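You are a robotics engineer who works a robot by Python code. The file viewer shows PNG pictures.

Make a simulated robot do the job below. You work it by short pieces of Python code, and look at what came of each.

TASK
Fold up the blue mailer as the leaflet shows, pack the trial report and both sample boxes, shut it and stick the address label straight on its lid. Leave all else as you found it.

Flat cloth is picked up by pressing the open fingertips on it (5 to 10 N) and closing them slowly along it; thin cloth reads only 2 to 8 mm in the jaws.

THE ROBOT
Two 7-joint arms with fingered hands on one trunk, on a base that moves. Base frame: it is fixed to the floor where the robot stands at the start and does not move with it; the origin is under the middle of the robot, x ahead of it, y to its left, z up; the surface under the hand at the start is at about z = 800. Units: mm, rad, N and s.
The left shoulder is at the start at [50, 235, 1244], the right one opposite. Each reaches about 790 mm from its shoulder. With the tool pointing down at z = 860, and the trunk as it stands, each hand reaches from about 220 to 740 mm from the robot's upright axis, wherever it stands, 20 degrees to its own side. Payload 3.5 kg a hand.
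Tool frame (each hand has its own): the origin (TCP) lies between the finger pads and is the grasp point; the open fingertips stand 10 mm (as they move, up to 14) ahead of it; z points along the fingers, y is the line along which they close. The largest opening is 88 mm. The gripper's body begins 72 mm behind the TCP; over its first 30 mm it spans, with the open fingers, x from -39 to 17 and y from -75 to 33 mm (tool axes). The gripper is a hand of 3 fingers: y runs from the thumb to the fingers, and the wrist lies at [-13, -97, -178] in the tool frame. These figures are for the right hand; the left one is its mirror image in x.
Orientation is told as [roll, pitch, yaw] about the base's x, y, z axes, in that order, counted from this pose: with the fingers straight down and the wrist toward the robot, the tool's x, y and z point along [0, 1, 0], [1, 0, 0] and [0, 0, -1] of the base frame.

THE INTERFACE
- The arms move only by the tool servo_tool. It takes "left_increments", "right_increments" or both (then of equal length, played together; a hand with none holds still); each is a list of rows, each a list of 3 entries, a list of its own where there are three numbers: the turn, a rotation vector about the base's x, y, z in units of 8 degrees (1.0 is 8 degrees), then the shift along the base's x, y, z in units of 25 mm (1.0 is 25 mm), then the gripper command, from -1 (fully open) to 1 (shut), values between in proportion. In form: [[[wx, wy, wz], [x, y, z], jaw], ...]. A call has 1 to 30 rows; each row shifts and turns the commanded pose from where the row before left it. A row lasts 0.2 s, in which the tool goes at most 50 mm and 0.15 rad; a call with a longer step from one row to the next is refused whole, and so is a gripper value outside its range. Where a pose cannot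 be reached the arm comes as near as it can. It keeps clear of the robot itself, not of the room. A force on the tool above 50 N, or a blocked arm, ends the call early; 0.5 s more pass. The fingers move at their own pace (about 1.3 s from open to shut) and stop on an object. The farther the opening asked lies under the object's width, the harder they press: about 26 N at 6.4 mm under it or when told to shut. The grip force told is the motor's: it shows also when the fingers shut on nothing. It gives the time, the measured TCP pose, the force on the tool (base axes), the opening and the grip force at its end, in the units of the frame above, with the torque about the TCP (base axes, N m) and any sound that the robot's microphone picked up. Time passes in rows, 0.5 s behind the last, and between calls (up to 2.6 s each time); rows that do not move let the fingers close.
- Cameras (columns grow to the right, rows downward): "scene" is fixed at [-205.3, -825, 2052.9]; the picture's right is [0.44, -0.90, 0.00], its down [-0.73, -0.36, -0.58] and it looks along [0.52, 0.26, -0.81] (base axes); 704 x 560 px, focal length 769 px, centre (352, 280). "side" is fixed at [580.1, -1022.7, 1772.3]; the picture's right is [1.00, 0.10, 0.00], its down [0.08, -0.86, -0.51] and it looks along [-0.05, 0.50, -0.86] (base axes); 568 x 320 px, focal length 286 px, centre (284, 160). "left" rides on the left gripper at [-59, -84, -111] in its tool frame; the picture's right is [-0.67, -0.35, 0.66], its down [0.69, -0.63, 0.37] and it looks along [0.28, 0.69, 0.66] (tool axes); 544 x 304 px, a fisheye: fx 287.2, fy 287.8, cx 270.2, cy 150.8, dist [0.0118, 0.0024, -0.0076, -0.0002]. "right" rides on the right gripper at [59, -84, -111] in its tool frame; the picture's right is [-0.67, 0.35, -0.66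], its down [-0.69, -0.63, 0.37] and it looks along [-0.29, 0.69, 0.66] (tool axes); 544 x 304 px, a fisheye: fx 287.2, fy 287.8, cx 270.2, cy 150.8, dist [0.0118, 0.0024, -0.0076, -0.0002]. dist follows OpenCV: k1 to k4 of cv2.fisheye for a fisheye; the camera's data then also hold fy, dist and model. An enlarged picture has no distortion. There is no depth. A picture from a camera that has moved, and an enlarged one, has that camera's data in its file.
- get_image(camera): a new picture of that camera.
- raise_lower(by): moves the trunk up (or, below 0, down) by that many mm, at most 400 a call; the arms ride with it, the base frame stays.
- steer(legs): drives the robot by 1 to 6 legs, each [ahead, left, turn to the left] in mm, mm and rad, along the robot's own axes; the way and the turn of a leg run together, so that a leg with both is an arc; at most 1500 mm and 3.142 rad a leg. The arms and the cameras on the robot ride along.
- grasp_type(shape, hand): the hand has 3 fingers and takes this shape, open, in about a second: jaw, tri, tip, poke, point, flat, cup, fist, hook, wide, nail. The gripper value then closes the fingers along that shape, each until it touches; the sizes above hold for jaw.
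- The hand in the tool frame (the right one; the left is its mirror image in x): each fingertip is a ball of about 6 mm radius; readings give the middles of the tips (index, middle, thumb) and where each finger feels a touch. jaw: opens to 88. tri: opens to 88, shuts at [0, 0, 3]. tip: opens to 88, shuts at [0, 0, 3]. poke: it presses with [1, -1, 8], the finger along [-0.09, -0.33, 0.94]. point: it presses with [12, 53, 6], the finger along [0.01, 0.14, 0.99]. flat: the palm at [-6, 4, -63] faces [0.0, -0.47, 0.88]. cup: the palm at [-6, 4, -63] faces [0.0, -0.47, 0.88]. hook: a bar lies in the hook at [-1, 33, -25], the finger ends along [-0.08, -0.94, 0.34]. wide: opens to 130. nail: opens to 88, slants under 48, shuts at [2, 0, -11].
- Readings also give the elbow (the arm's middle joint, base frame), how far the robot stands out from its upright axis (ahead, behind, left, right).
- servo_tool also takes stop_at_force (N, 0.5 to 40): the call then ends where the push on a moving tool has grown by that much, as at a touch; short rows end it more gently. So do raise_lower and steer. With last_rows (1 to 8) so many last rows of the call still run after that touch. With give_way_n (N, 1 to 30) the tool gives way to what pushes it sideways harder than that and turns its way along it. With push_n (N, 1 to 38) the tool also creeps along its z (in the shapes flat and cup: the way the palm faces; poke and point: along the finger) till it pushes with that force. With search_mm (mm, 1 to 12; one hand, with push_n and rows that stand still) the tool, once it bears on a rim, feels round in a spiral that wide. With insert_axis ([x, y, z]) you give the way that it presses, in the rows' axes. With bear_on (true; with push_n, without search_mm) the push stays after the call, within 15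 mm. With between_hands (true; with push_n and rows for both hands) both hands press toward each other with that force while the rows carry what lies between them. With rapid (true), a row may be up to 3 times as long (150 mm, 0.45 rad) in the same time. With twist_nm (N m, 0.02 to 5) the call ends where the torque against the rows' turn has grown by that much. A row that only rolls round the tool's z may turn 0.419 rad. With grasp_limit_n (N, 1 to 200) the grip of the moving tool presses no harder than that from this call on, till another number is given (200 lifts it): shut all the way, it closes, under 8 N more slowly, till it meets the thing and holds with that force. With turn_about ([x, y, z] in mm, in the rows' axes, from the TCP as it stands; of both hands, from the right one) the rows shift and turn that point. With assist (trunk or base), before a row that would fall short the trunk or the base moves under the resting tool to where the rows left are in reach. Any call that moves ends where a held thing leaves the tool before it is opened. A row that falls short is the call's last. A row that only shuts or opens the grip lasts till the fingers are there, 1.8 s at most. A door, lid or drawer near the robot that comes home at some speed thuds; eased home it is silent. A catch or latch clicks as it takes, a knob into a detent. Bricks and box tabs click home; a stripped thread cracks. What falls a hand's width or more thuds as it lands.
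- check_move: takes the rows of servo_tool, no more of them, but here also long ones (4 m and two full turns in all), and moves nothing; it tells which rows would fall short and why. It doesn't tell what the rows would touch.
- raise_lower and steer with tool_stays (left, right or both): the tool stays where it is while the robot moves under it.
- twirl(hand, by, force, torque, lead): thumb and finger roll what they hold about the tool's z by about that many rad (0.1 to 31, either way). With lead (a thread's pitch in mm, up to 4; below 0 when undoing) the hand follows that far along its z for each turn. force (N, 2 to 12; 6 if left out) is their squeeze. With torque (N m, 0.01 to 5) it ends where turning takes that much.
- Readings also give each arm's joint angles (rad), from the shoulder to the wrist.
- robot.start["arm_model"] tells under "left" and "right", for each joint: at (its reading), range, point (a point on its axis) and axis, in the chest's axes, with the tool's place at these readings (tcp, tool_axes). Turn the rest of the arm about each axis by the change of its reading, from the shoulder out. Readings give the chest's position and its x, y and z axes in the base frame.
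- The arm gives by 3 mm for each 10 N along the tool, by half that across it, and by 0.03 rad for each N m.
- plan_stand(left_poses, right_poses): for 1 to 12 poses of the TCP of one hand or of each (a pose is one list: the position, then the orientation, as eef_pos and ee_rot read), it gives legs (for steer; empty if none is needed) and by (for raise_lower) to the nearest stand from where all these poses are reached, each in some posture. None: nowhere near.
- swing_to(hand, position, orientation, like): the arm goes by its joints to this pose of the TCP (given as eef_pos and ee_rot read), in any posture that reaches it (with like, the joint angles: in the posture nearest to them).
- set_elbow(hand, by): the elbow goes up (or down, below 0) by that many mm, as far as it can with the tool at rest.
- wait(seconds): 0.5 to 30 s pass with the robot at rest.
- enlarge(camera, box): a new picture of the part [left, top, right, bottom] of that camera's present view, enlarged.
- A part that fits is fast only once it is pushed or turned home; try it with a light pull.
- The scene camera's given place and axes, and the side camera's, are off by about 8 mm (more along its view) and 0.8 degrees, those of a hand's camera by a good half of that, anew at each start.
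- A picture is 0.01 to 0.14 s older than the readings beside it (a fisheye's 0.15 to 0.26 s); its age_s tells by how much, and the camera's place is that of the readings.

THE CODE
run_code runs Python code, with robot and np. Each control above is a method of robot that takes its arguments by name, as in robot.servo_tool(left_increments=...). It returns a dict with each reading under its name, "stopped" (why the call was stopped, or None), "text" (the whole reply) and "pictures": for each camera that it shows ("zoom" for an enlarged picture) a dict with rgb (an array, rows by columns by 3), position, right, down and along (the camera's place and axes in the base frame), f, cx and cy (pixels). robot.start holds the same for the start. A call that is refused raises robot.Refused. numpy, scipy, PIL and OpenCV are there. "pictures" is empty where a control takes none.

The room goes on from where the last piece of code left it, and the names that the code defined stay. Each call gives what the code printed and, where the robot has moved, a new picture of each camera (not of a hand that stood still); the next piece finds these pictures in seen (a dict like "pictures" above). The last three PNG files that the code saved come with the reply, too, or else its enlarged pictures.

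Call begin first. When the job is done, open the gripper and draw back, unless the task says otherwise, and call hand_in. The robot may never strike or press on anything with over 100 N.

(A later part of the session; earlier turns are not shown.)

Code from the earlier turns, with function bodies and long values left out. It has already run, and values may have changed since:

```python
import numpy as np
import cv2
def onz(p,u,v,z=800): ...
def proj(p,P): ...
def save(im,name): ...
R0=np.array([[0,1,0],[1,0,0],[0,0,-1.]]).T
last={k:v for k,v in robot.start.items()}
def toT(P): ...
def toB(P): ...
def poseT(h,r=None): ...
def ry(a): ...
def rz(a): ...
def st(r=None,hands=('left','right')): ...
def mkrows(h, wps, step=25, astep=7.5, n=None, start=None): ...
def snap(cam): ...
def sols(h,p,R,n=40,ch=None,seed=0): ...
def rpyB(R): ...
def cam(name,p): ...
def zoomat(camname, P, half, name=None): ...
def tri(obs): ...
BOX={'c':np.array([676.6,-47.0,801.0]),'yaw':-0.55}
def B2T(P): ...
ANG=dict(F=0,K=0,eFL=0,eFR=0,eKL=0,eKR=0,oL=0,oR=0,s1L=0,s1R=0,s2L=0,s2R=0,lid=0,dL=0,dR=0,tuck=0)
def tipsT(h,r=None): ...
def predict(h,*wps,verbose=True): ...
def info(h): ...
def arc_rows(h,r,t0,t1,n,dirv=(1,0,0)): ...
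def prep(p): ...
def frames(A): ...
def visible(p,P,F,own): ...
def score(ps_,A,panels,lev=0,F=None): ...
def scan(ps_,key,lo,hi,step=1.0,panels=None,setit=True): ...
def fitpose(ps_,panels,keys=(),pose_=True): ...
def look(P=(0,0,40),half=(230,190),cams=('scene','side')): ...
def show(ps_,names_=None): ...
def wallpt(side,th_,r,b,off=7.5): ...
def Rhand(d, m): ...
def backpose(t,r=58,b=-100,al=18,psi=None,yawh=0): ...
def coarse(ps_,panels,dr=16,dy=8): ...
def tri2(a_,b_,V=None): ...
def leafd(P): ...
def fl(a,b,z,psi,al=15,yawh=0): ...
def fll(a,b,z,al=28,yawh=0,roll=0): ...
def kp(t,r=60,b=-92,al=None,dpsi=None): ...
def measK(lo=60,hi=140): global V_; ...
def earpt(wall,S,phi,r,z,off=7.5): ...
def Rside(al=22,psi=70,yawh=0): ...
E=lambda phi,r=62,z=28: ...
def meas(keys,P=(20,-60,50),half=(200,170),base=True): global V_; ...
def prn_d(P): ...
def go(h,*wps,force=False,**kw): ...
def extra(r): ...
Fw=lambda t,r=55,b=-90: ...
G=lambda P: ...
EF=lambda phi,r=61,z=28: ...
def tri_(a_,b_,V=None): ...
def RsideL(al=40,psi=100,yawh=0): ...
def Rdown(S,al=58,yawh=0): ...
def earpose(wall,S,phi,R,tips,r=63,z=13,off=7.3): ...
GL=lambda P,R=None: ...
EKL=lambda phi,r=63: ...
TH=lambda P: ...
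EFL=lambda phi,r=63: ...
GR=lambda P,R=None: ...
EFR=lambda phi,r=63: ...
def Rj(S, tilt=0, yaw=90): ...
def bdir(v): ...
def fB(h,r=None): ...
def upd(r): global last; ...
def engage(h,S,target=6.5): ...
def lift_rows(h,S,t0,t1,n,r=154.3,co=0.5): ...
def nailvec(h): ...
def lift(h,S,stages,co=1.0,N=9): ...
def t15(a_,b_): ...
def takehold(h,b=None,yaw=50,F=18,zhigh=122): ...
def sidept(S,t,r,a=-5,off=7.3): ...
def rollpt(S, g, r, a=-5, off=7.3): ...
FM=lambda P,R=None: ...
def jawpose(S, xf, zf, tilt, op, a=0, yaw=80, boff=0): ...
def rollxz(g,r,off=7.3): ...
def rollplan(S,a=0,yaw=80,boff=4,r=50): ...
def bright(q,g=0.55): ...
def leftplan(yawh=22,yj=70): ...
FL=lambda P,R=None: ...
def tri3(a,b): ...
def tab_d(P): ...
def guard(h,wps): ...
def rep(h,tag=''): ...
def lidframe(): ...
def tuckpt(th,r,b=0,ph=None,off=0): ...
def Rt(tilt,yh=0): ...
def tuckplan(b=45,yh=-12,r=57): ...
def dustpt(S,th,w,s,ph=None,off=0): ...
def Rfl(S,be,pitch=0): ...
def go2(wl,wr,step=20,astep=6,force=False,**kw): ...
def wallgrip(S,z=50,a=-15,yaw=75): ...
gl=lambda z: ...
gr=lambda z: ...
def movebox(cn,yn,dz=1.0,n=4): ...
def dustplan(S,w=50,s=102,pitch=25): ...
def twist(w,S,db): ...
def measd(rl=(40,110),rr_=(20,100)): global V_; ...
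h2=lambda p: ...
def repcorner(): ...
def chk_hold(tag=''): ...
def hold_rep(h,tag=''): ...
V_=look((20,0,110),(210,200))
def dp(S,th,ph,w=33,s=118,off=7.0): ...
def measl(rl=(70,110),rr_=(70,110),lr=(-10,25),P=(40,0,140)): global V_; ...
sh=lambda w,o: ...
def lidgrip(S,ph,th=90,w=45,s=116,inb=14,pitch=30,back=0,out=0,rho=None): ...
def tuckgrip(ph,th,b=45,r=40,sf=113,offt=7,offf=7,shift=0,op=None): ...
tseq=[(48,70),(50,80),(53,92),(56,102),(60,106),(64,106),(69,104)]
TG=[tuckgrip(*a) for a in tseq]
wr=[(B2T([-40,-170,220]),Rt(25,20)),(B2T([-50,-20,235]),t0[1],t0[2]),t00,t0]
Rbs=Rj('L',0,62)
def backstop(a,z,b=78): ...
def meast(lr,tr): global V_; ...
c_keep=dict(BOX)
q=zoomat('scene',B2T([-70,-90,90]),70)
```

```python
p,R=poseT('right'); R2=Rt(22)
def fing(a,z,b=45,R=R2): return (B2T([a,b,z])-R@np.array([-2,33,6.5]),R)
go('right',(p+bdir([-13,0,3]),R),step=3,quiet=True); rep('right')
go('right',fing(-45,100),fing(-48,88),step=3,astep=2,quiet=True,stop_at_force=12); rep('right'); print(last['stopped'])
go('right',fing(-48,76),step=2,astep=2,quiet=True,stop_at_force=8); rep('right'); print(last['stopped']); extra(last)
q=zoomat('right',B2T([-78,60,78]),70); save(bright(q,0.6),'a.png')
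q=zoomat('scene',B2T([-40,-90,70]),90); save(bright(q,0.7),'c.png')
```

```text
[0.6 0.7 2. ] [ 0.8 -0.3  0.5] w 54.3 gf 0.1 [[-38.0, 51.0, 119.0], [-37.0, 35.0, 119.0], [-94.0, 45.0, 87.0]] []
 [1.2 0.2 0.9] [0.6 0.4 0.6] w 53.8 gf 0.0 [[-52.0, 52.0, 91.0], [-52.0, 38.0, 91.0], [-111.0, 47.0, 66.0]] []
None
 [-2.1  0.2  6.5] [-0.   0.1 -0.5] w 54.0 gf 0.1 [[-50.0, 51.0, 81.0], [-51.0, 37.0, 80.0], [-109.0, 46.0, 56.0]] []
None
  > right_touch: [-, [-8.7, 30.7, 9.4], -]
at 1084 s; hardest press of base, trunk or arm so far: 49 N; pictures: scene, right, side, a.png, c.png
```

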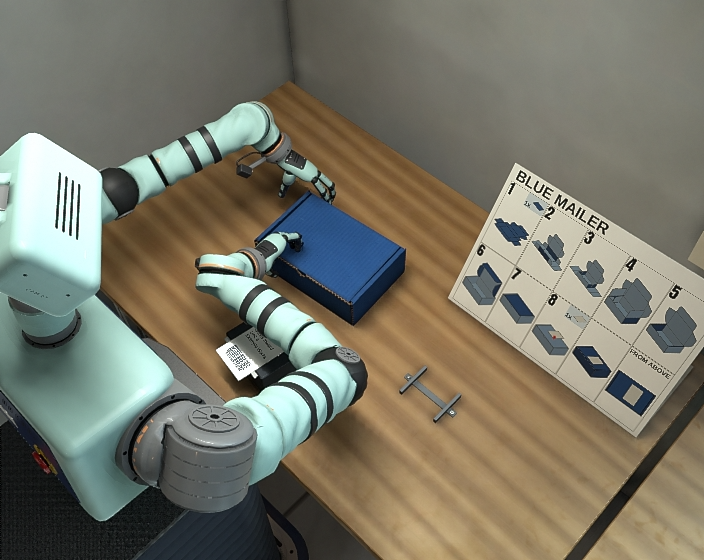

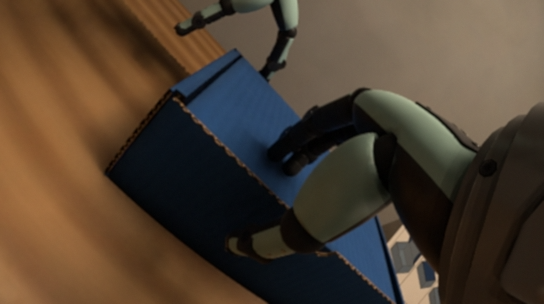

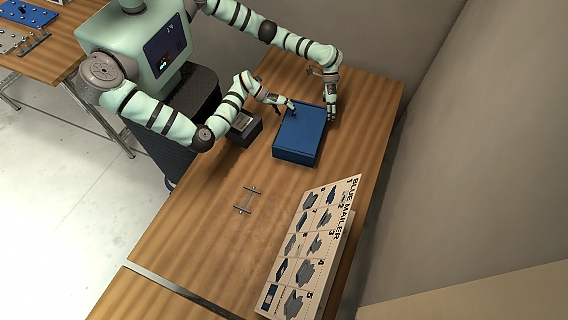

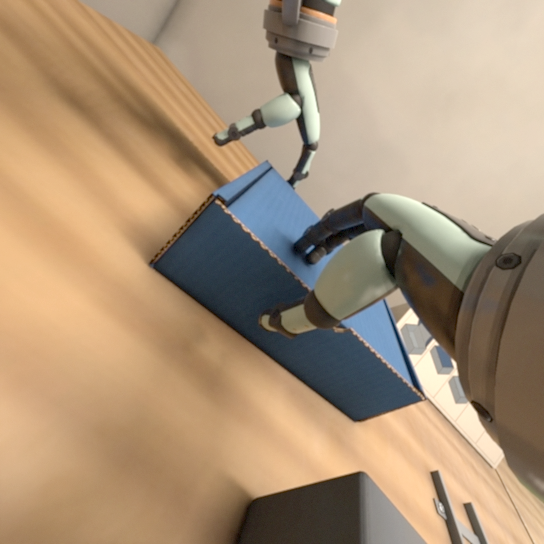

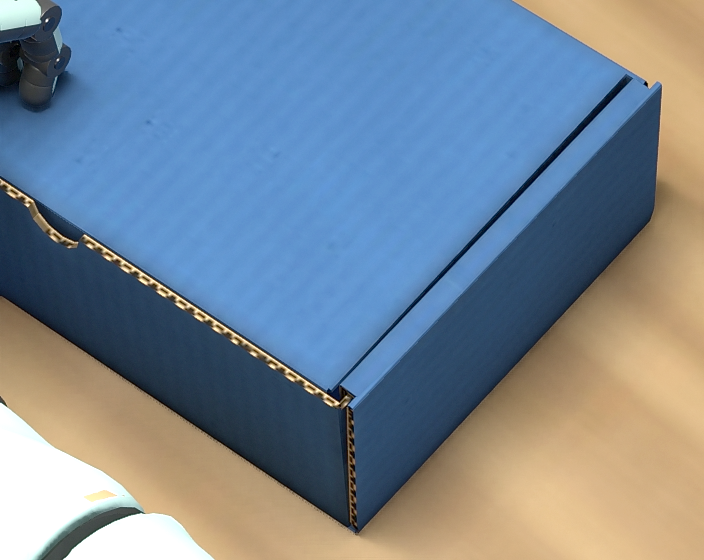

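```python
go('left',backstop(102,62),backstop(102,140),(B2T([20,230,190]),Rbs),step=15,quiet=True)
r=upd(robot.wait(seconds=8)); print(r['right_mean force']); extra(r)
go('right',fing(-48,84),fing(-48,100),step=2,quiet=True); rep('right')
go('right',(B2T([-70,-60,170]),Rt(10)),(B2T([-60,-230,190]),Rt(0)),step=20,quiet=True)
r=upd(robot.wait(seconds=3))
ANG.update(lid=90,tuck=90,dL=90,dR=90,K=90)
V_=look((0,0,60),(175,165)); fitpose(V_,['base','F','oR','oL','lid','K'],keys=['lid']); show(V_)
q=zoomat('scene',B2T([-40,-90,70]),90); save(bright(q,0.7),'c.png')
```

```text
[-0.98, 0.65, 6.01]
  > right_touch: [-, [-9.6, 30.4, 10.6], -]
 [-0.4 -0.3  0.6] [-0.2  0.1  0. ] w 53.6 gf 0.0 [[-50.0, 52.0, 100.0], [-51.0, 38.0, 99.0], [-109.0, 46.0, 76.0]] []
box [ 658.03 -165.19  800.  ] 4.83 {'lid': np.float64(91.4)}
at 1106 s; hardest press of base, trunk or arm so far: 49 N; pictures: scene, right, left, side, a.png, b.png, c.png
```

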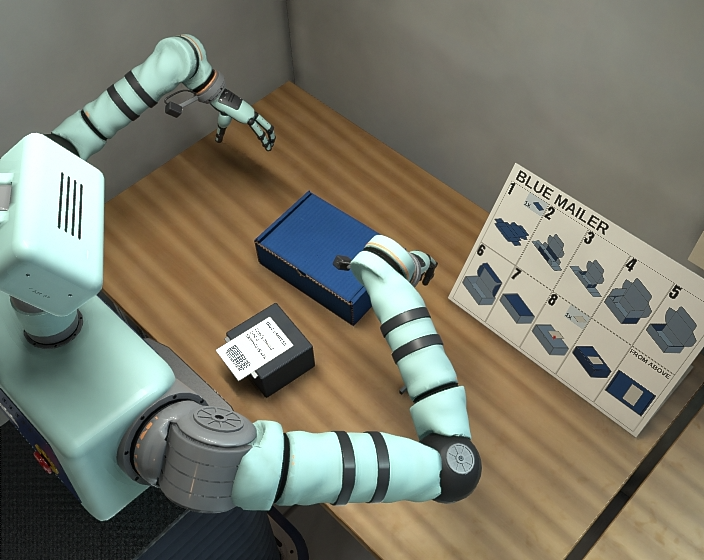

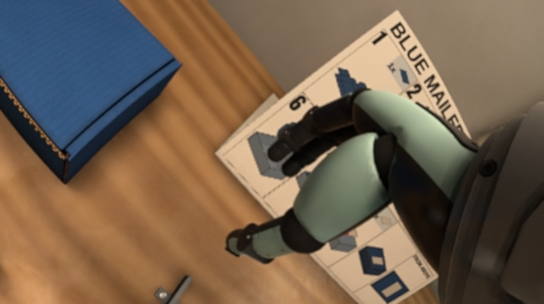

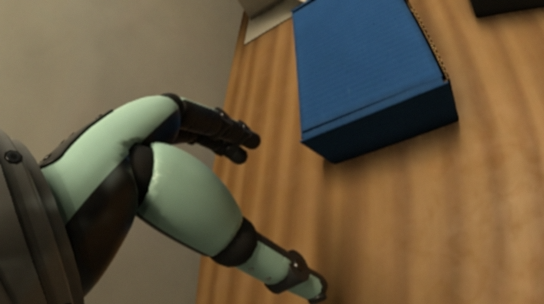

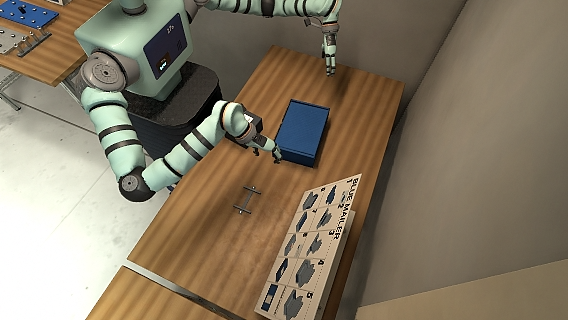

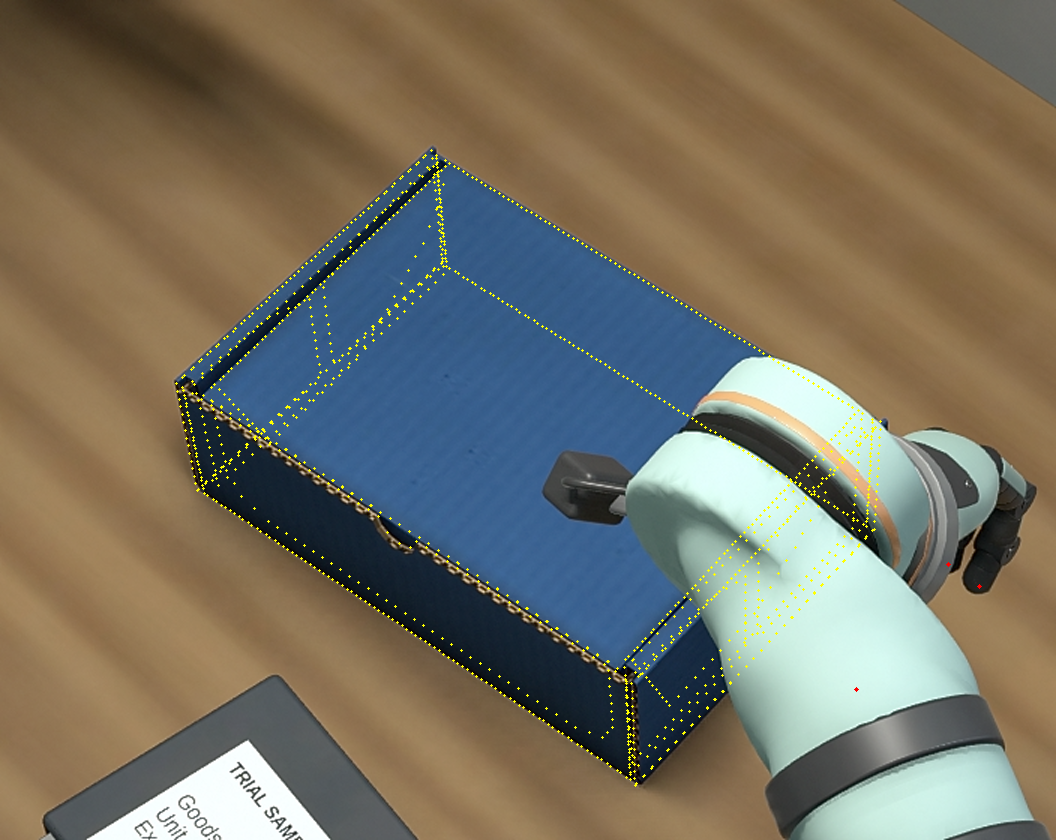

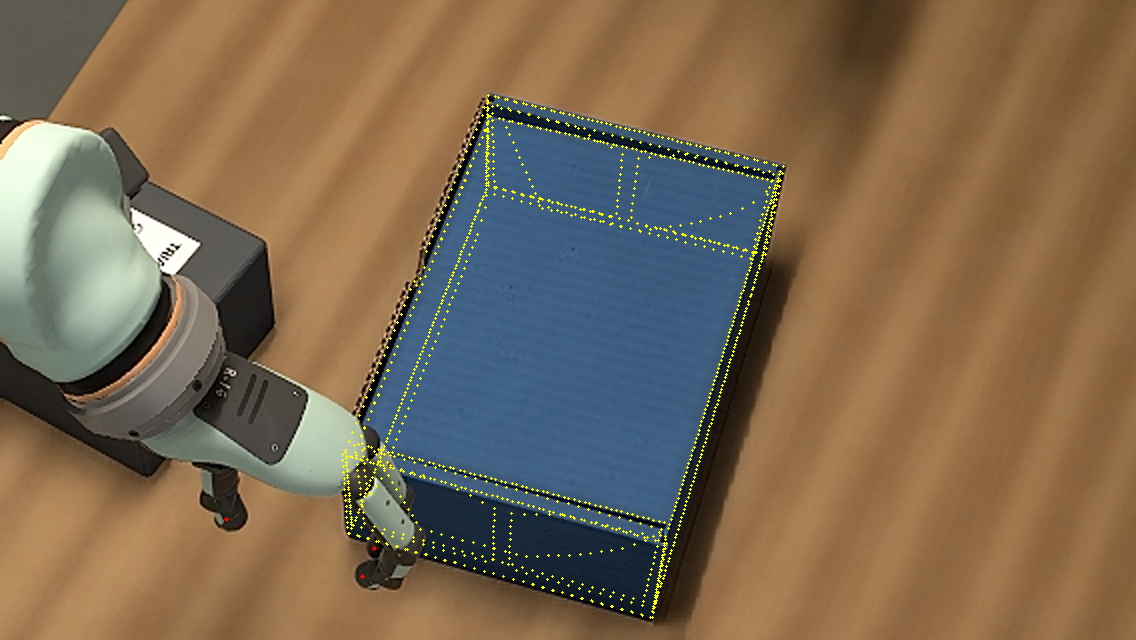

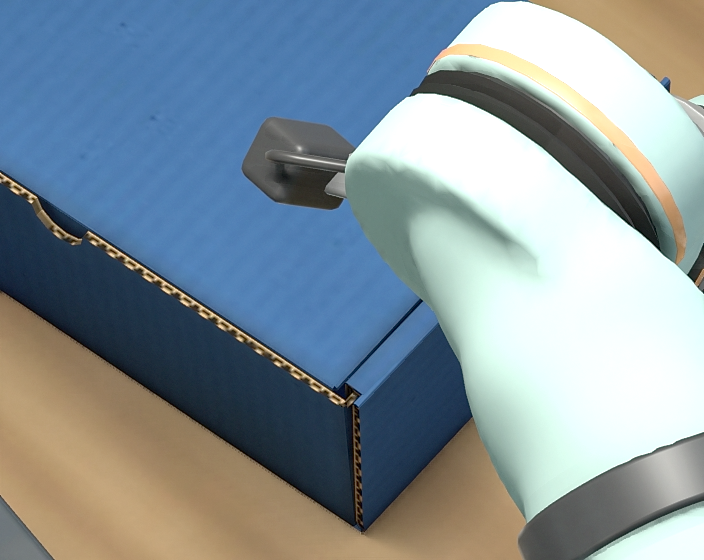

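```python
go('right',(np.array([560,-520,1000.]),rz(0)@R0),step=20,astep=5,quiet=True)
Pl=np.array([405,-230,878.])
ql1=zoomat('scene',Pl,100,'a.png'); ql2=zoomat('side',Pl,100); save(cv2.resize(ql2['rgb'],None,fx=2,fy=2,interpolation=cv2.INTER_CUBIC),'b.png')
p_=robot.enlarge(camera='scene',box=[520,300,680,430])['pictures']['zoom']; save(p_['rgb'],'c.png')
```

```text
at 1108 s; hardest press of base, trunk or arm so far: 49 N; pictures: scene, right, side, a.png, b.png, c.png
```

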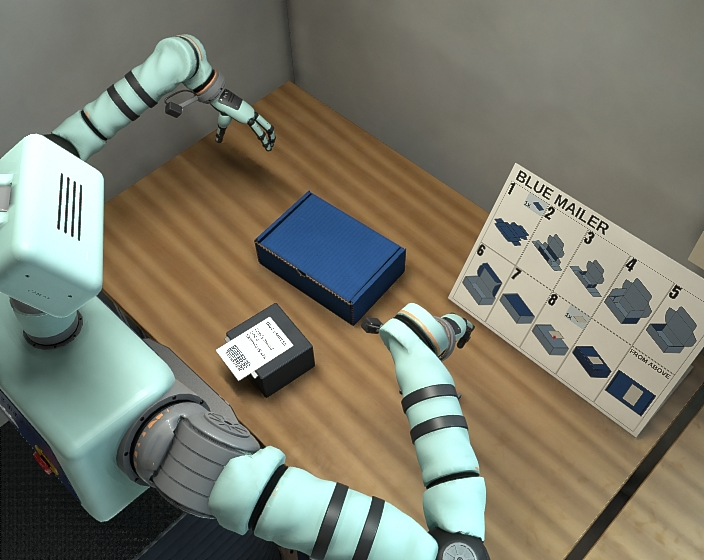

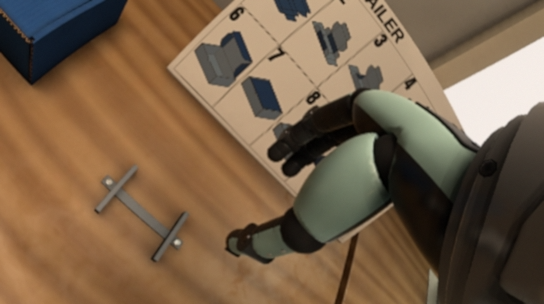

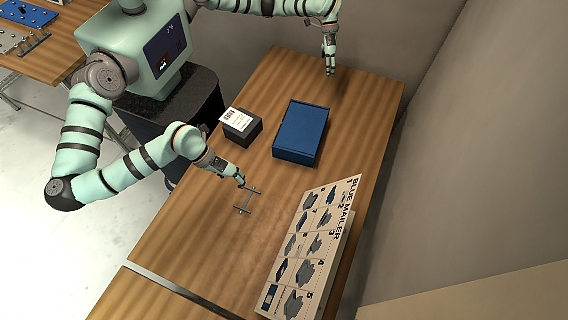

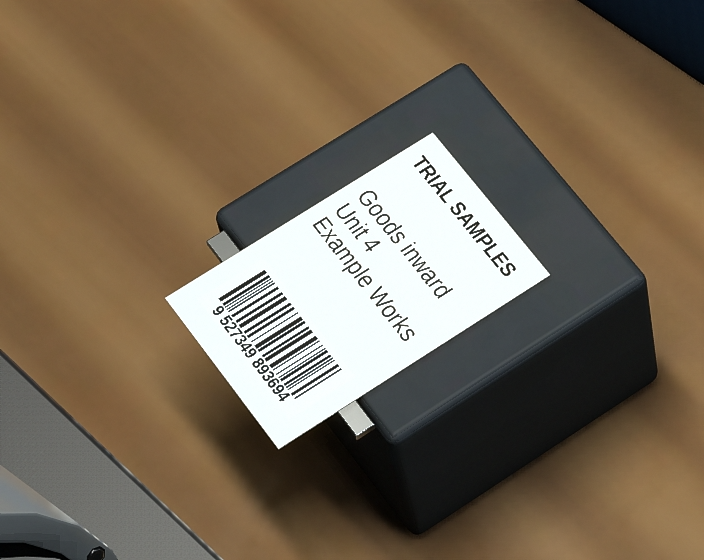

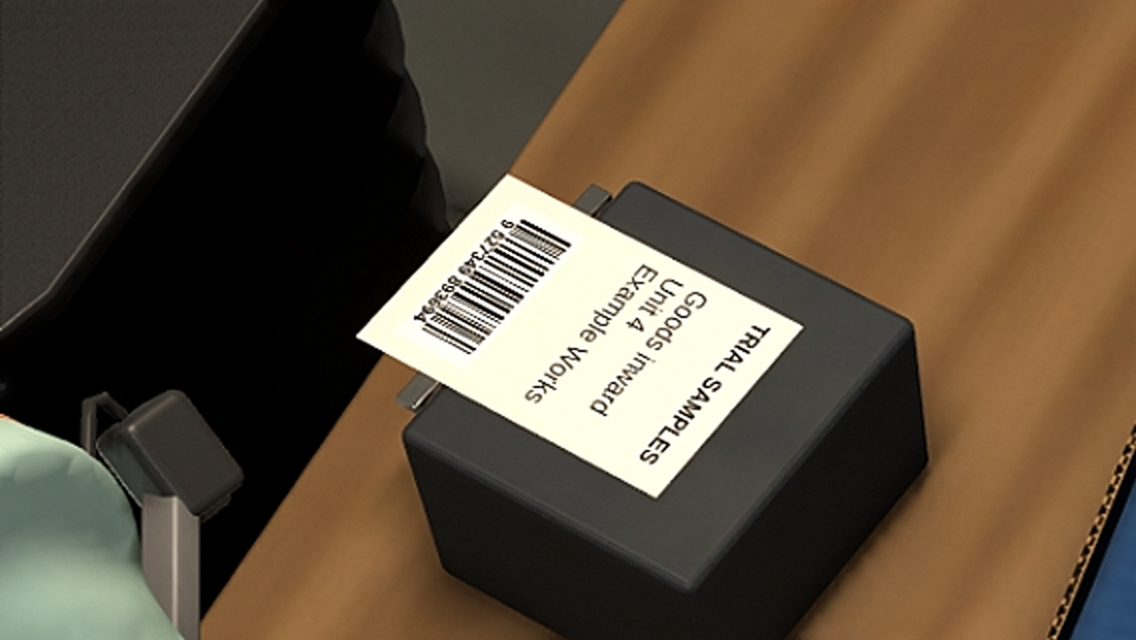

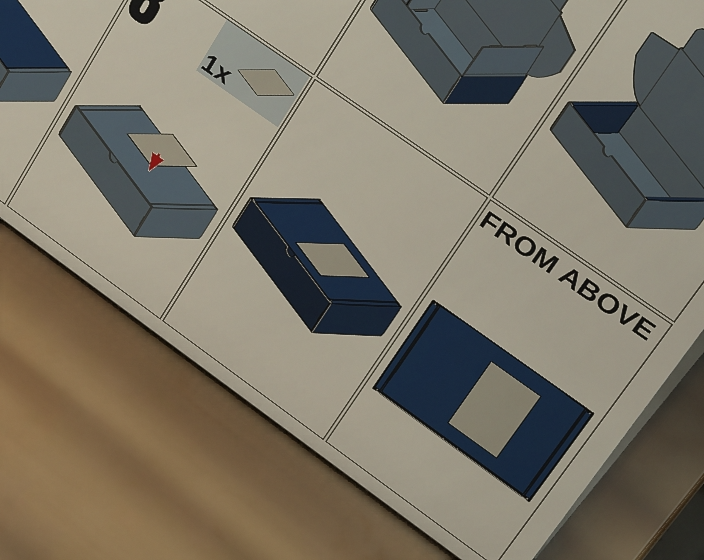

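```python
Hm=cv2.getPerspectiveTransform(np.float32([[434,301],[594,413],[530,500],[374,387]]),np.float32([[81,122],[81,-122],[-81,-122],[-81,122]]))
print('label on leaflet (a,b):',np.round(cv2.perspectiveTransform(np.float32([[[492,362],[540,397],[499,458],[449,423]]]),Hm)[0],0).tolist())
LC=[]
for a_,b_ in (((165,298),(508,174)),((279,449),(356,336)),((550,274),(657,498)),((432,133),(803,327))):
    P,e=tri([(ql1,a_),(ql2,h2(b_))]); LC.append(P); print(P,e)
LC=np.array(LC); dL_=(LC[2]+LC[3]-LC[0]-LC[1])/2; yl=np.degrees(np.arctan2(dL_[1],dL_[0])); print('yaw',yl,'len',np.linalg.norm(dL_),'w',np.linalg.norm(LC[0]-LC[1]))
print('bar',tri([(ql1,(207,241)),(ql2,h2((592,184)))]),tri([(ql1,(357,436)),(ql2,h2((396,398)))]))
qs_=cam('side',snap('side')); print('other table',[np.round(onz(qs_,*p_,800)) for p_ in ((64,88),(130,10),(0,65))],[np.round(onz(qs_,*p_,0)) for p_ in ((133,155),(60,200),(0,300))])
Rp=rz(BOX['yaw']-3)@R0
wps=[(B2T([0,-190,130]),Rp,-1),(B2T([0,-150,110]),Rp),(B2T([0,-148,42]),Rp),(B2T([0,-132,42]),Rp),(B2T([0,30,42]),Rp)]
print(guard('right',wps)); predict('right',*wps); st(hands=['left'])
```

```text
label on leaflet (a,b): [[56.0, 17.0], [54.0, -57.0], [-57.0, -60.0], [-58.0, 16.0]]
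[ 354.8 -183.6  875.5] [0.0, 0.0]
[ 342.3 -258.8  875.9] [0.0, 0.0]
[ 455.  -277.   875.2] [0.2, 0.2]
[ 467.2 -202.   874.8] [0.1, 0.1]
yaw -9.235155875778347 len 114.03018240799236 w 76.23286692759234
bar (array([ 380.8, -176.3,  874.6]), [0.0, 0.0]) (array([ 364.5, -274.2,  874.7]), [0.0, 0.0])
other table [array([-444., -327.,  800.]), array([-539.,  274.,  800.]), array([-843., -330.,  800.])] [array([-567., -248.,    0.]), array([-795., -720.,    0.]), array([ -660., -1309.,     0.])]
[]
right err 0.000 elbow [ 407. -597. 1067.] wrist [ 576. -369. 1108.] q [ 1.    0.67 -0.84  1.69  1.09 -1.67  1.49]
right err 0.000 elbow [ 415. -567. 1055.] wrist [ 573. -329. 1088.] q [ 1.01  0.56 -0.89  1.63  1.01 -1.68  1.55]
right err 0.000 elbow [ 401. -557. 1029.] wrist [ 573. -327. 1020.] q [ 0.94  0.5  -0.97  1.51  0.84 -1.48  1.5 ]
right err 0.000 elbow [ 405. -545. 1028.] wrist [ 571. -311. 1020.] q [ 0.95  0.46 -0.97  1.49  0.83 -1.5   1.52]
right err 0.000 elbow [ 416. -398. 1044.] wrist [ 558. -150. 1020.] q [ 1.13  0.01 -1.04  1.05  0.75 -1.52  1.64]
L p [664.6  63.3 991. ] rpy [  0.2   0.6 -57.1] F [ 0.3 -0.1  0. ] w 85.2 gf 0.0 elb [ 351.  206. 1077.] q [ 0.8   0.9  -0.25  1.44  1.94 -1.74 -0.11]
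at 1108 s; hardest press of base, trunk or arm so far: 49 N; pictures: none, as the robot has not moved
```

```python
go('left',(np.array([560,130,1020.]),rz(-45)@R0),step=20,astep=5,quiet=True)
go('right',*wps[:3],step=18,astep=5,quiet=True)
go('right',wps[3],step=5,quiet=True); rep('right')
go('right',wps[4],step=7,stop_at_force=10,quiet=True); rep('right'); print(last['stopped'])
p,R=poseT('right'); go('right',(p+bdir([0,-20,0]),R),(p+bdir([0,-25,110]),R),(np.array([600,-430,1020.]),R),step=18,quiet=True)
BOX['c']=BOX['c']+bdir([0,157,0]); SH=['base','F','oR','oL','lid','K']
V_=look((0,0,60),(200,190)); coarse(V_,SH,dr=16,dy=10); fitpose(V_,SH,keys=['lid']); show(V_)
```

```text
[ 0.3 -1.6  0.4] [-0.6  0.2  0.4] w 87.8 gf 0.1 [[49.0, -129.0, 40.0], [49.0, -144.0, 37.0], [-51.0, -129.0, 39.0]] []
 [ 0.2 -1.3 -0.3] [ 0.  -0.2 -0.9] w 78.7 gf 0.0 [[51.0, 31.0, 40.0], [48.0, 18.0, 37.0], [-47.0, 31.0, 41.0]] []
None
box [643.3   -1.73 800.  ] 5.84 {'lid': np.float64(91.6)}
at 1129 s; hardest press of base, trunk or arm so far: 49 N; pictures: scene, right, left, side, a.png, b.png
```

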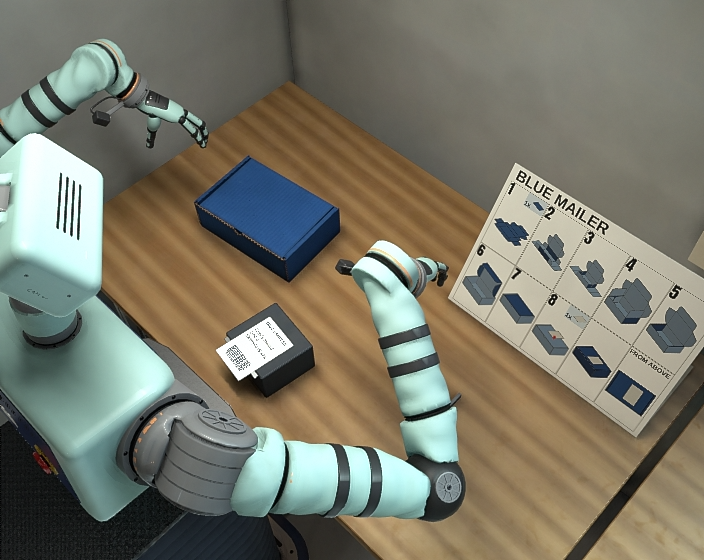

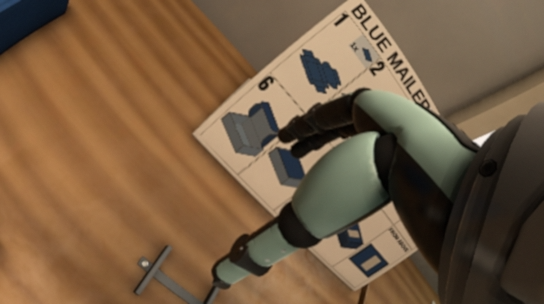

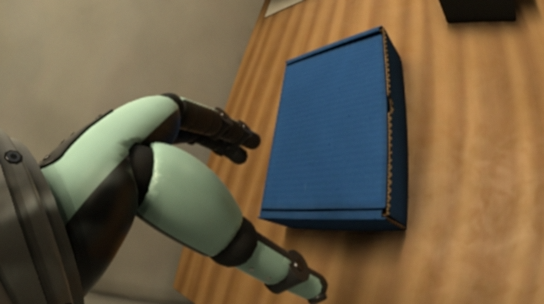

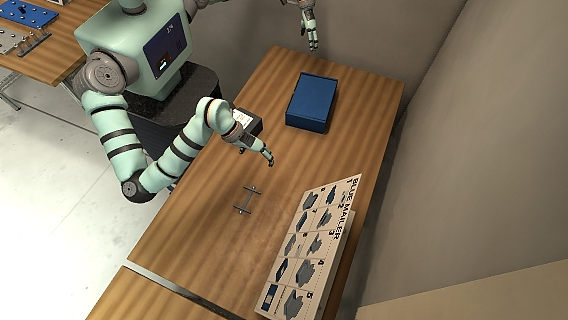

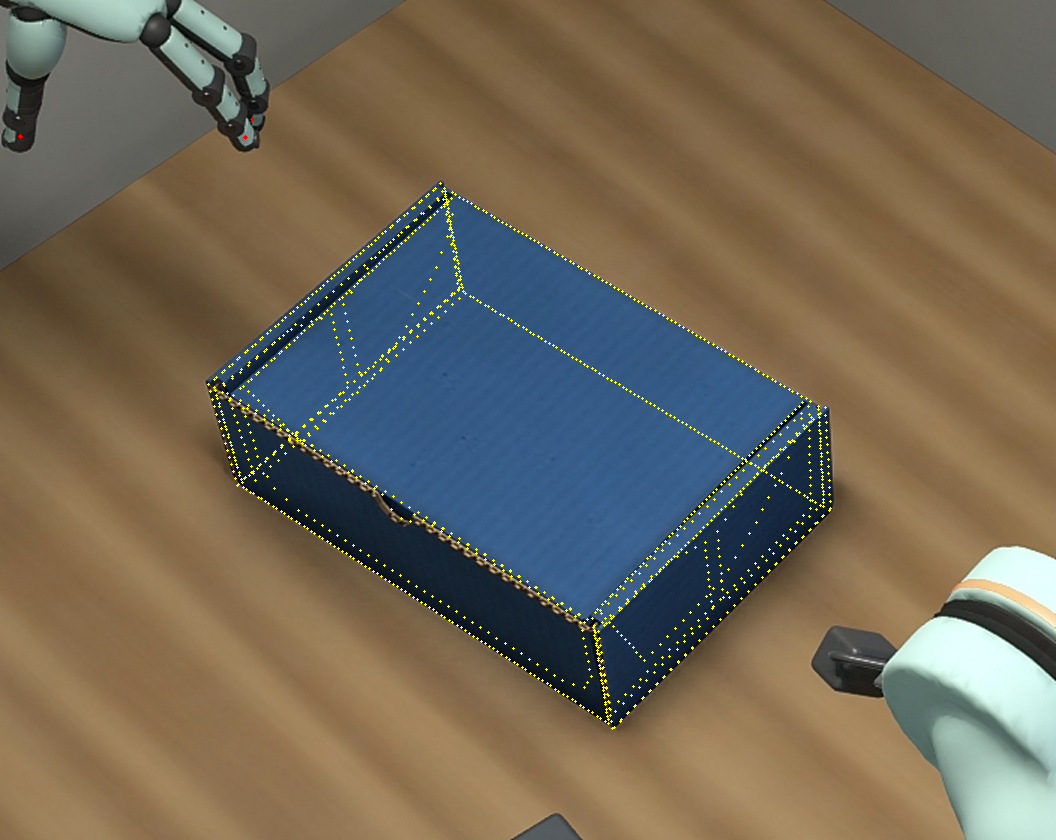

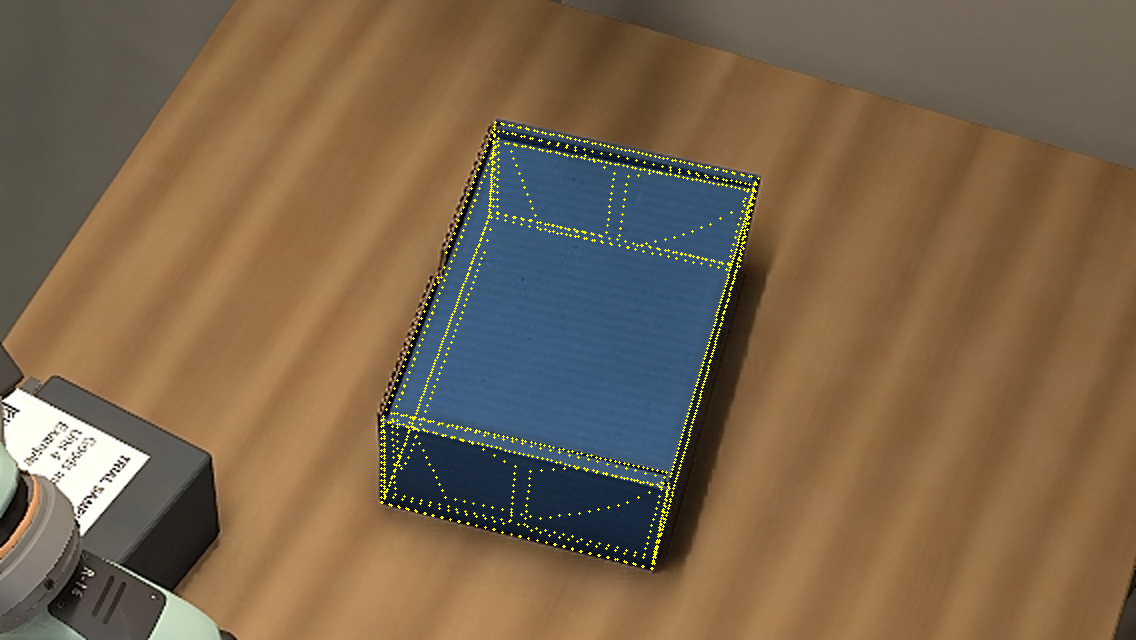

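```python
dirl=np.array([np.cos(np.radians(yl)),np.sin(np.radians(yl)),0]); Lf=(LC[0]+LC[1])/2
def pickpose(t=62,dep=13,dz=0): return (Lf+dep*dirl+[0,0,dz],rz(yl)@ry(-t)@R0)
for du,dv in ((220,0),(220,120),(220,200)):
    off=np.array([du,dv,0.]); p,R=pickpose()
    S_=sols('left',p+off,R,n=30)
    print(du,dv,len(S_))
    for mg,q,pts in S_[:4]: print('   mg %.2f'%mg,np.round(q,2),'elbow',np.round(pts[3]-off),'wrist',np.round(pts[5]-off))
print(last['robot x, y, heading'],last['stands out'])
ps=robot.plan_stand(left_poses=[[float(x) for x in toB(p)]+list(rpyB(R))]); print(ps['text'][:500])
```

```text
220 0 14
   mg 0.82 [ 0.96  0.45 -1.74  1.69  1.58  1.97 -1.78] elbow [ 176.   73. 1013.] wrist [ 164. -178.  874.]
   mg 0.82 [ 0.94  0.45 -1.72  1.69  1.57  1.95 -1.78] elbow [ 172.   75. 1010.] wrist [ 163. -178.  874.]
   mg 0.66 [ 0.26  0.26 -0.93  1.68  1.38  1.   -1.69] elbow [  3.  58. 902.] wrist [ 164. -178.  874.]
   mg 0.66 [ 0.25  0.26 -0.92  1.68 -1.25 -0.98  1.97] elbow [  1.  57. 902.] wrist [ 163. -178.  874.]
220 120 15
   mg 0.67 [ 0.03  0.43 -0.62  1.85 -1.46 -0.65  2.06] elbow [-62.  -4. 910.] wrist [ 164. -178.  874.]
   mg 0.67 [ 0.04  0.44 -0.64  1.85 -1.43 -0.67  2.06] elbow [-59.  -0. 912.] wrist [ 163. -178.  874.]
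   mg 0.66 [ 0.12  0.54 -0.76  1.85  1.41  0.82 -1.47] elbow [-36.  23. 924.] wrist [ 163. -178.  873.]
   mg 0.65 [ 0.49  0.78 -1.25  1.86  1.48  1.38 -1.54] elbow [ 62.  67. 984.] wrist [ 163. -178.  874.]
220 200 17
   mg 0.65 [-0.11  0.42 -0.34  1.86  1.08  0.36 -0.95] elbow [-103.  -78.  914.] wrist [ 164. -178.  874.]
   mg 0.65 [-0.07  0.51 -0.42  1.86 -1.7  -0.46  2.31] elbow [-92. -56. 923.] wrist [ 164. -178.  874.]
   mg 0.65 [-0.08  0.5  -0.41  1.86 -1.72 -0.45  2.31] elbow [-93. -58. 922.] wrist [ 163. -178.  874.]
   mg 0.65 [-0.05  0.55 -0.46  1.86 -1.63 -0.52  2.3 ] elbow [-85. -45. 929.] wrist [ 164. -178.  874.]
[36.5, -255.9, -0.299] [554.0, 259.0, 587.0, 494.0]
legs: [[-75.0, 0.0, 0.0]]
by: 0.0
at 1129 s; hardest press of base, trunk or arm so far: 49 N; pictures: scene, side
```

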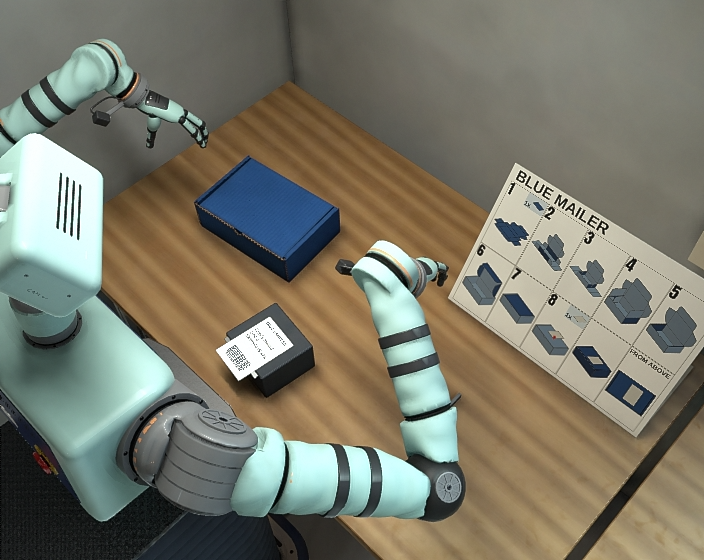

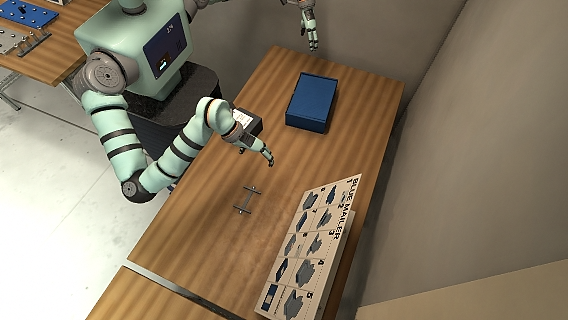

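```python
r=upd(robot.steer(legs=[[-200,0,0]],stop_at_force=15)); st(r); extra(r); print(r['robot x, y, heading'],np.round(toT([*r['robot x, y, heading'][:2],0])))
p,R=pickpose()
pre=(p-45*dirl,R)
wl=[(np.array([330,20,1000.]),rz(-30)@ry(-25)@R0),(np.array([300,-150,930.]),rz(-15)@ry(-55)@R0),pre]
print(guard('left',wl+[(p,R)])); predict('left',*wl,(p,R))
cm=robot.check_move(left_increments=mkrows('left',wl+[(p,R)],40,8)); print(cm['text'][:700])
```

```text
L p [ 358.8  132.4 1019.7] rpy [  0.1  -0.4 -45.1] F [ 0.3 -0.1 -0.2] w 85.2 gf 0.0 elb [  38.  279. 1097.] q [ 0.34  1.19  0.07  1.86  2.04 -1.63  0.09]
R p [ 400.5 -428.5 1019.5] rpy [-0.3  0.   1.8] F [ 1.  -0.3 -0.2] w 83.7 gf 0.1 elb [ 160. -653. 1060.] q [ 0.81  0.82 -0.44  2.11  1.44 -2.14  1.6 ]
[-148.8, -194.2, -0.3] [ -86. -229.    0.]
[]
left err 0.000 elbow [-31. 226. 981.] wrist [ 194.  114. 1122.] q [ 0.04  0.79  0.15  2.37  1.31 -1.24  0.38]
left err 0.000 elbow [-169.  -17.  914.] wrist [108. -84. 954.] q [-0.4  -0.03 -0.43  2.25  0.09 -0.24 -0.15]
left err 0.000 elbow [-154.  -91.  925.] wrist [ 118. -169.  875.] q [-0.4  -0.29 -0.46  1.82 -0.18  0.29 -0.38]
left err 0.000 elbow [-112. -101.  917.] wrist [ 162. -176.  875.] q [-0.24 -0.34 -0.37  1.71 -0.17  0.26 -0.37]
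every row is in reach
left fingertips at the last pose, as now bent (base frame): [[301.0, -335.0, 919.0], [310.0, -323.0, 918.0], [261.0, -309.0, 831.0]]
at 1133 s; hardest press of base, trunk or arm so far: 49 N; pictures: scene, right, left, side
```

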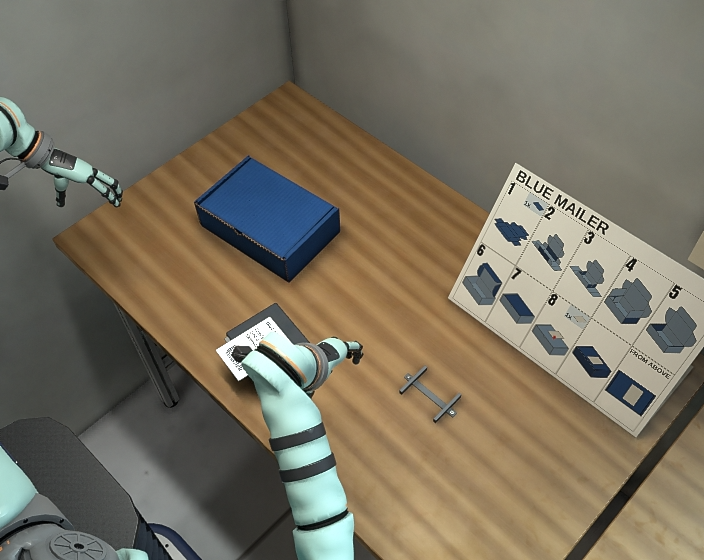

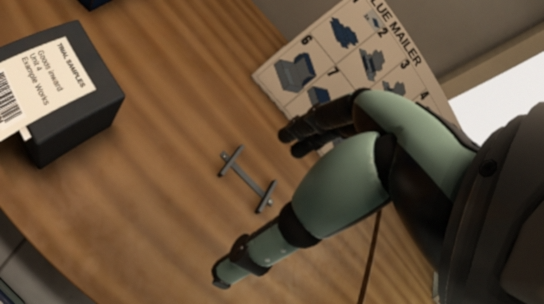

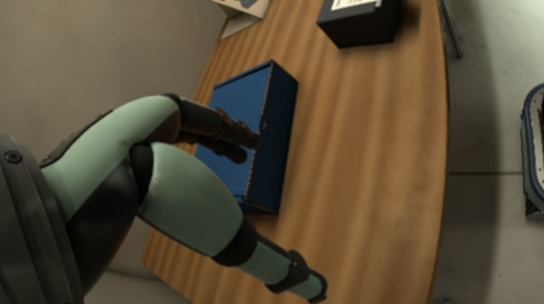

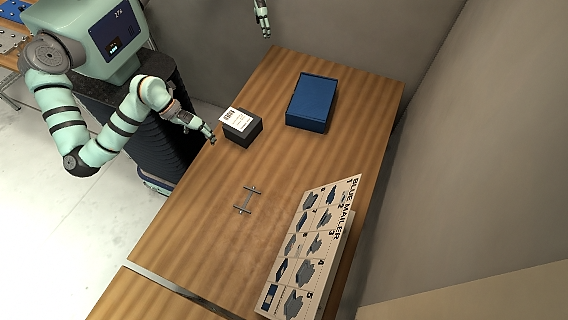

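```python
go('right',(np.array([380,-640,1000.]),rz(-10)@R0),step=25,astep=5,quiet=True)
go('left',(np.array([370,0,1000.]),rz(-25)@ry(-25)@R0,0.3),step=20,astep=5)
r=upd(robot.set_elbow(hand='left',by=60)); st(r,['left'])
wl=[(np.array([330,-150,960.]),rz(-12)@ry(-45)@R0),pre]
print(guard('left',wl+[(p,R)])); predict('left',*wl,(p,R));
```

```text
L p [ 367.8    0.9 1000.4] rpy [  0.  -24.9 -25.2] F [-0.6  0.  -0.3] w 30.7 gf 0.0 elb [ 13. 211. 978.] q [ 0.18  0.75  0.01  2.31  1.12 -1.3   0.55]
L p [ 368.4    0.8 1000.6] rpy [  0.  -25.2 -24.9] F [-0.2 -0.5  0. ] w 30.7 gf 0.0 elb [  14.  255. 1031.] q [ 0.2   1.   -0.12  2.31  1.02 -1.07  0.71]
[]
left err 0.000 elbow [-57.  72. 896.] wrist [ 142.  -95. 1018.] q [-0.01  0.27 -0.59  2.36 -0.26 -0.98  0.86]
left err 0.000 elbow [-112.    1.  896.] wrist [ 118. -169.  875.] q [-0.19  0.04 -0.69  1.84 -1.86 -0.55  1.96]
left err 0.000 elbow [-74. -15. 891.] wrist [ 163. -176.  875.] q [-0.07 -0.02 -0.62  1.73 -1.83 -0.51  1.93]
at 1139 s; hardest press of base, trunk or arm so far: 49 N; pictures: scene, right, left, side
```

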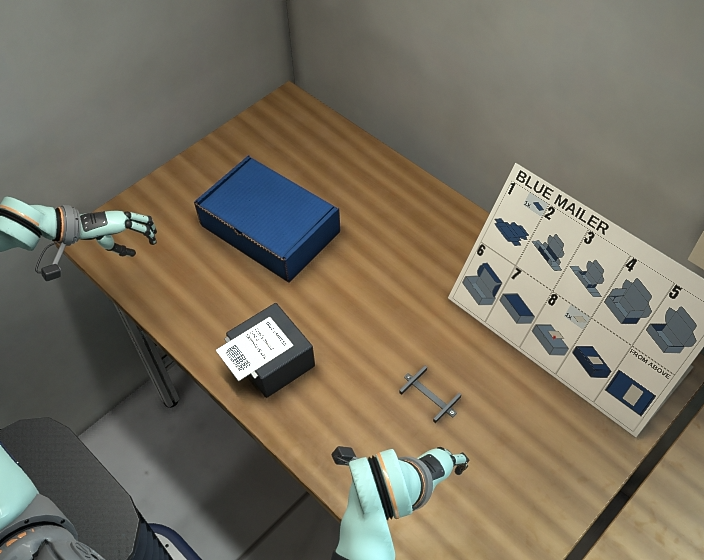

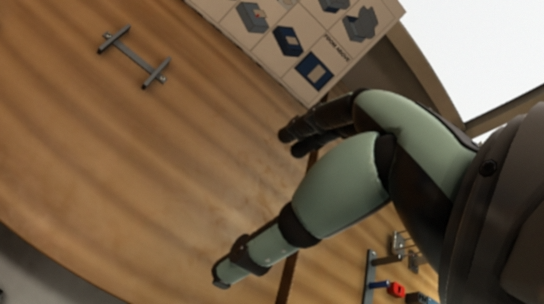

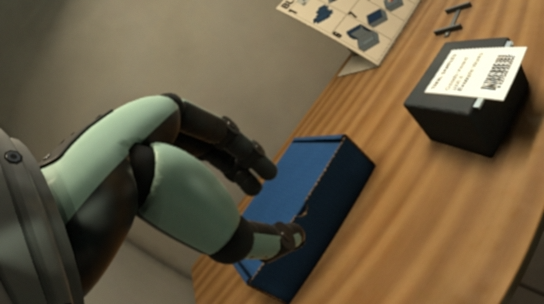

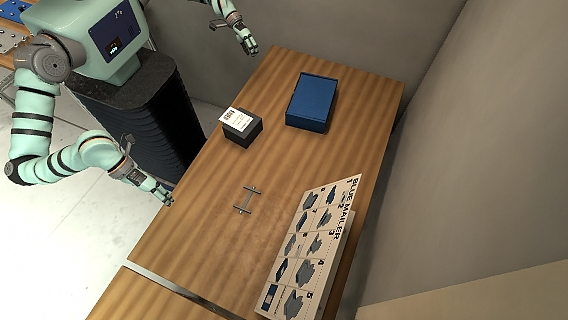

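```python
r=upd(robot.steer(legs=[[-45,0,0]],stop_at_force=15)); extra(r); print(np.round(toT([*r['robot x, y, heading'][:2],0])),r['stands out'])
pre=(p-38*dirl,R)
wl=[(np.array([335,-90,960.]),rz(-15)@ry(-42)@R0),(pre[0]+[-8,60,25],R),pre]
print(guard('left',wl+[(p,R)])); predict('left',*wl,(p,R))
cm=robot.check_move(left_increments=mkrows('left',wl+[(p,R)],40,8)); print(cm['text'][:300])
go('left',*wl[:2],step=14,astep=4)
go('left',wl[2],step=10,astep=4); print(np.round(tipsT('left'),1))
def marks(q,pts,scale=1.0,g=None):
    im=(q['rgb'] if g is None else bright(q,g)).copy(); im=cv2.resize(im,None,fx=scale,fy=scale,interpolation=cv2.INTER_CUBIC)
    for P in pts:
        c=(proj(q,np.array(P,float))+.5)*scale-.5; cv2.circle(im,(int(round(c[0])),int(round(c[1]))),2,(255,0,0),-1)
    return im
Pq=p-10*dirl
q1=zoomat('scene',Pq,70); q2=zoomat('side',Pq,70); q3=zoomat('left',Pq+20*dirl,60)
pts=list(tipsT('left'))+list(LC)
save(marks(q1,pts,1.3),'a.png'); save(marks(q2,pts,2),'b.png'); save(marks(q3,pts,1.6,0.8),'c.png')
```

```text
[-130. -234.    0.] [532.0, 255.0, 567.0, 575.0]
[]
left err 0.000 elbow [-63. 123. 913.] wrist [ 154.  -27. 1027.] q [ 0.09  0.43 -0.36  2.28  0.14 -0.92  0.73]
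left err 0.000 elbow [-167.  -79.  911.] wrist [ 119. -111.  898.] q [-0.28 -0.26 -0.27  1.92 -1.    0.15  0.62]
left err 0.000 elbow [-151. -111.  919.] wrist [ 127. -171.  873.] q [-0.24 -0.37 -0.31  1.71 -0.45  0.26 -0.11]
left err 0.000 elbow [-112. -109.  913.] wrist [ 164. -177.  873.] q [-0.08 -0.37 -0.25  1.6  -0.26  0.24 -0.26]
every row is in reach
left fingertips at the last pose, as now bent (base frame): [[291.0, -330.0, 891.0], [297.0, -317.0, 891.0], [275.0, -317.0, 853.0]]
L p [ 315.8 -159.5  897.9] rpy [ -0.5 -61.9  -8.8] F [ 0.1  0.3 -0.6] w 30.7 gf 0.1 elb [-103.   68.  897.] q [-0.02  0.27 -0.66  1.94 -1.38 -0.63  1.78]
L p [ 325.6 -215.1  875.6] rpy [  0.6 -62.   -9.6] F [-0.6  0.1 -0.3] w 30.7 gf 0.0 elb [-81.  30. 891.] q [ 0.06  0.14 -0.74  1.74 -1.52 -0.72  1.9 ]
[[ 337.1 -222.8  892.7]
 [ 338.8 -207.9  893.6]
 [ 318.  -213.7  854.1]]
at 1147 s; hardest press of base, trunk or arm so far: 49 N; pictures: scene, right, left, side, a.png, b.png, c.png
```

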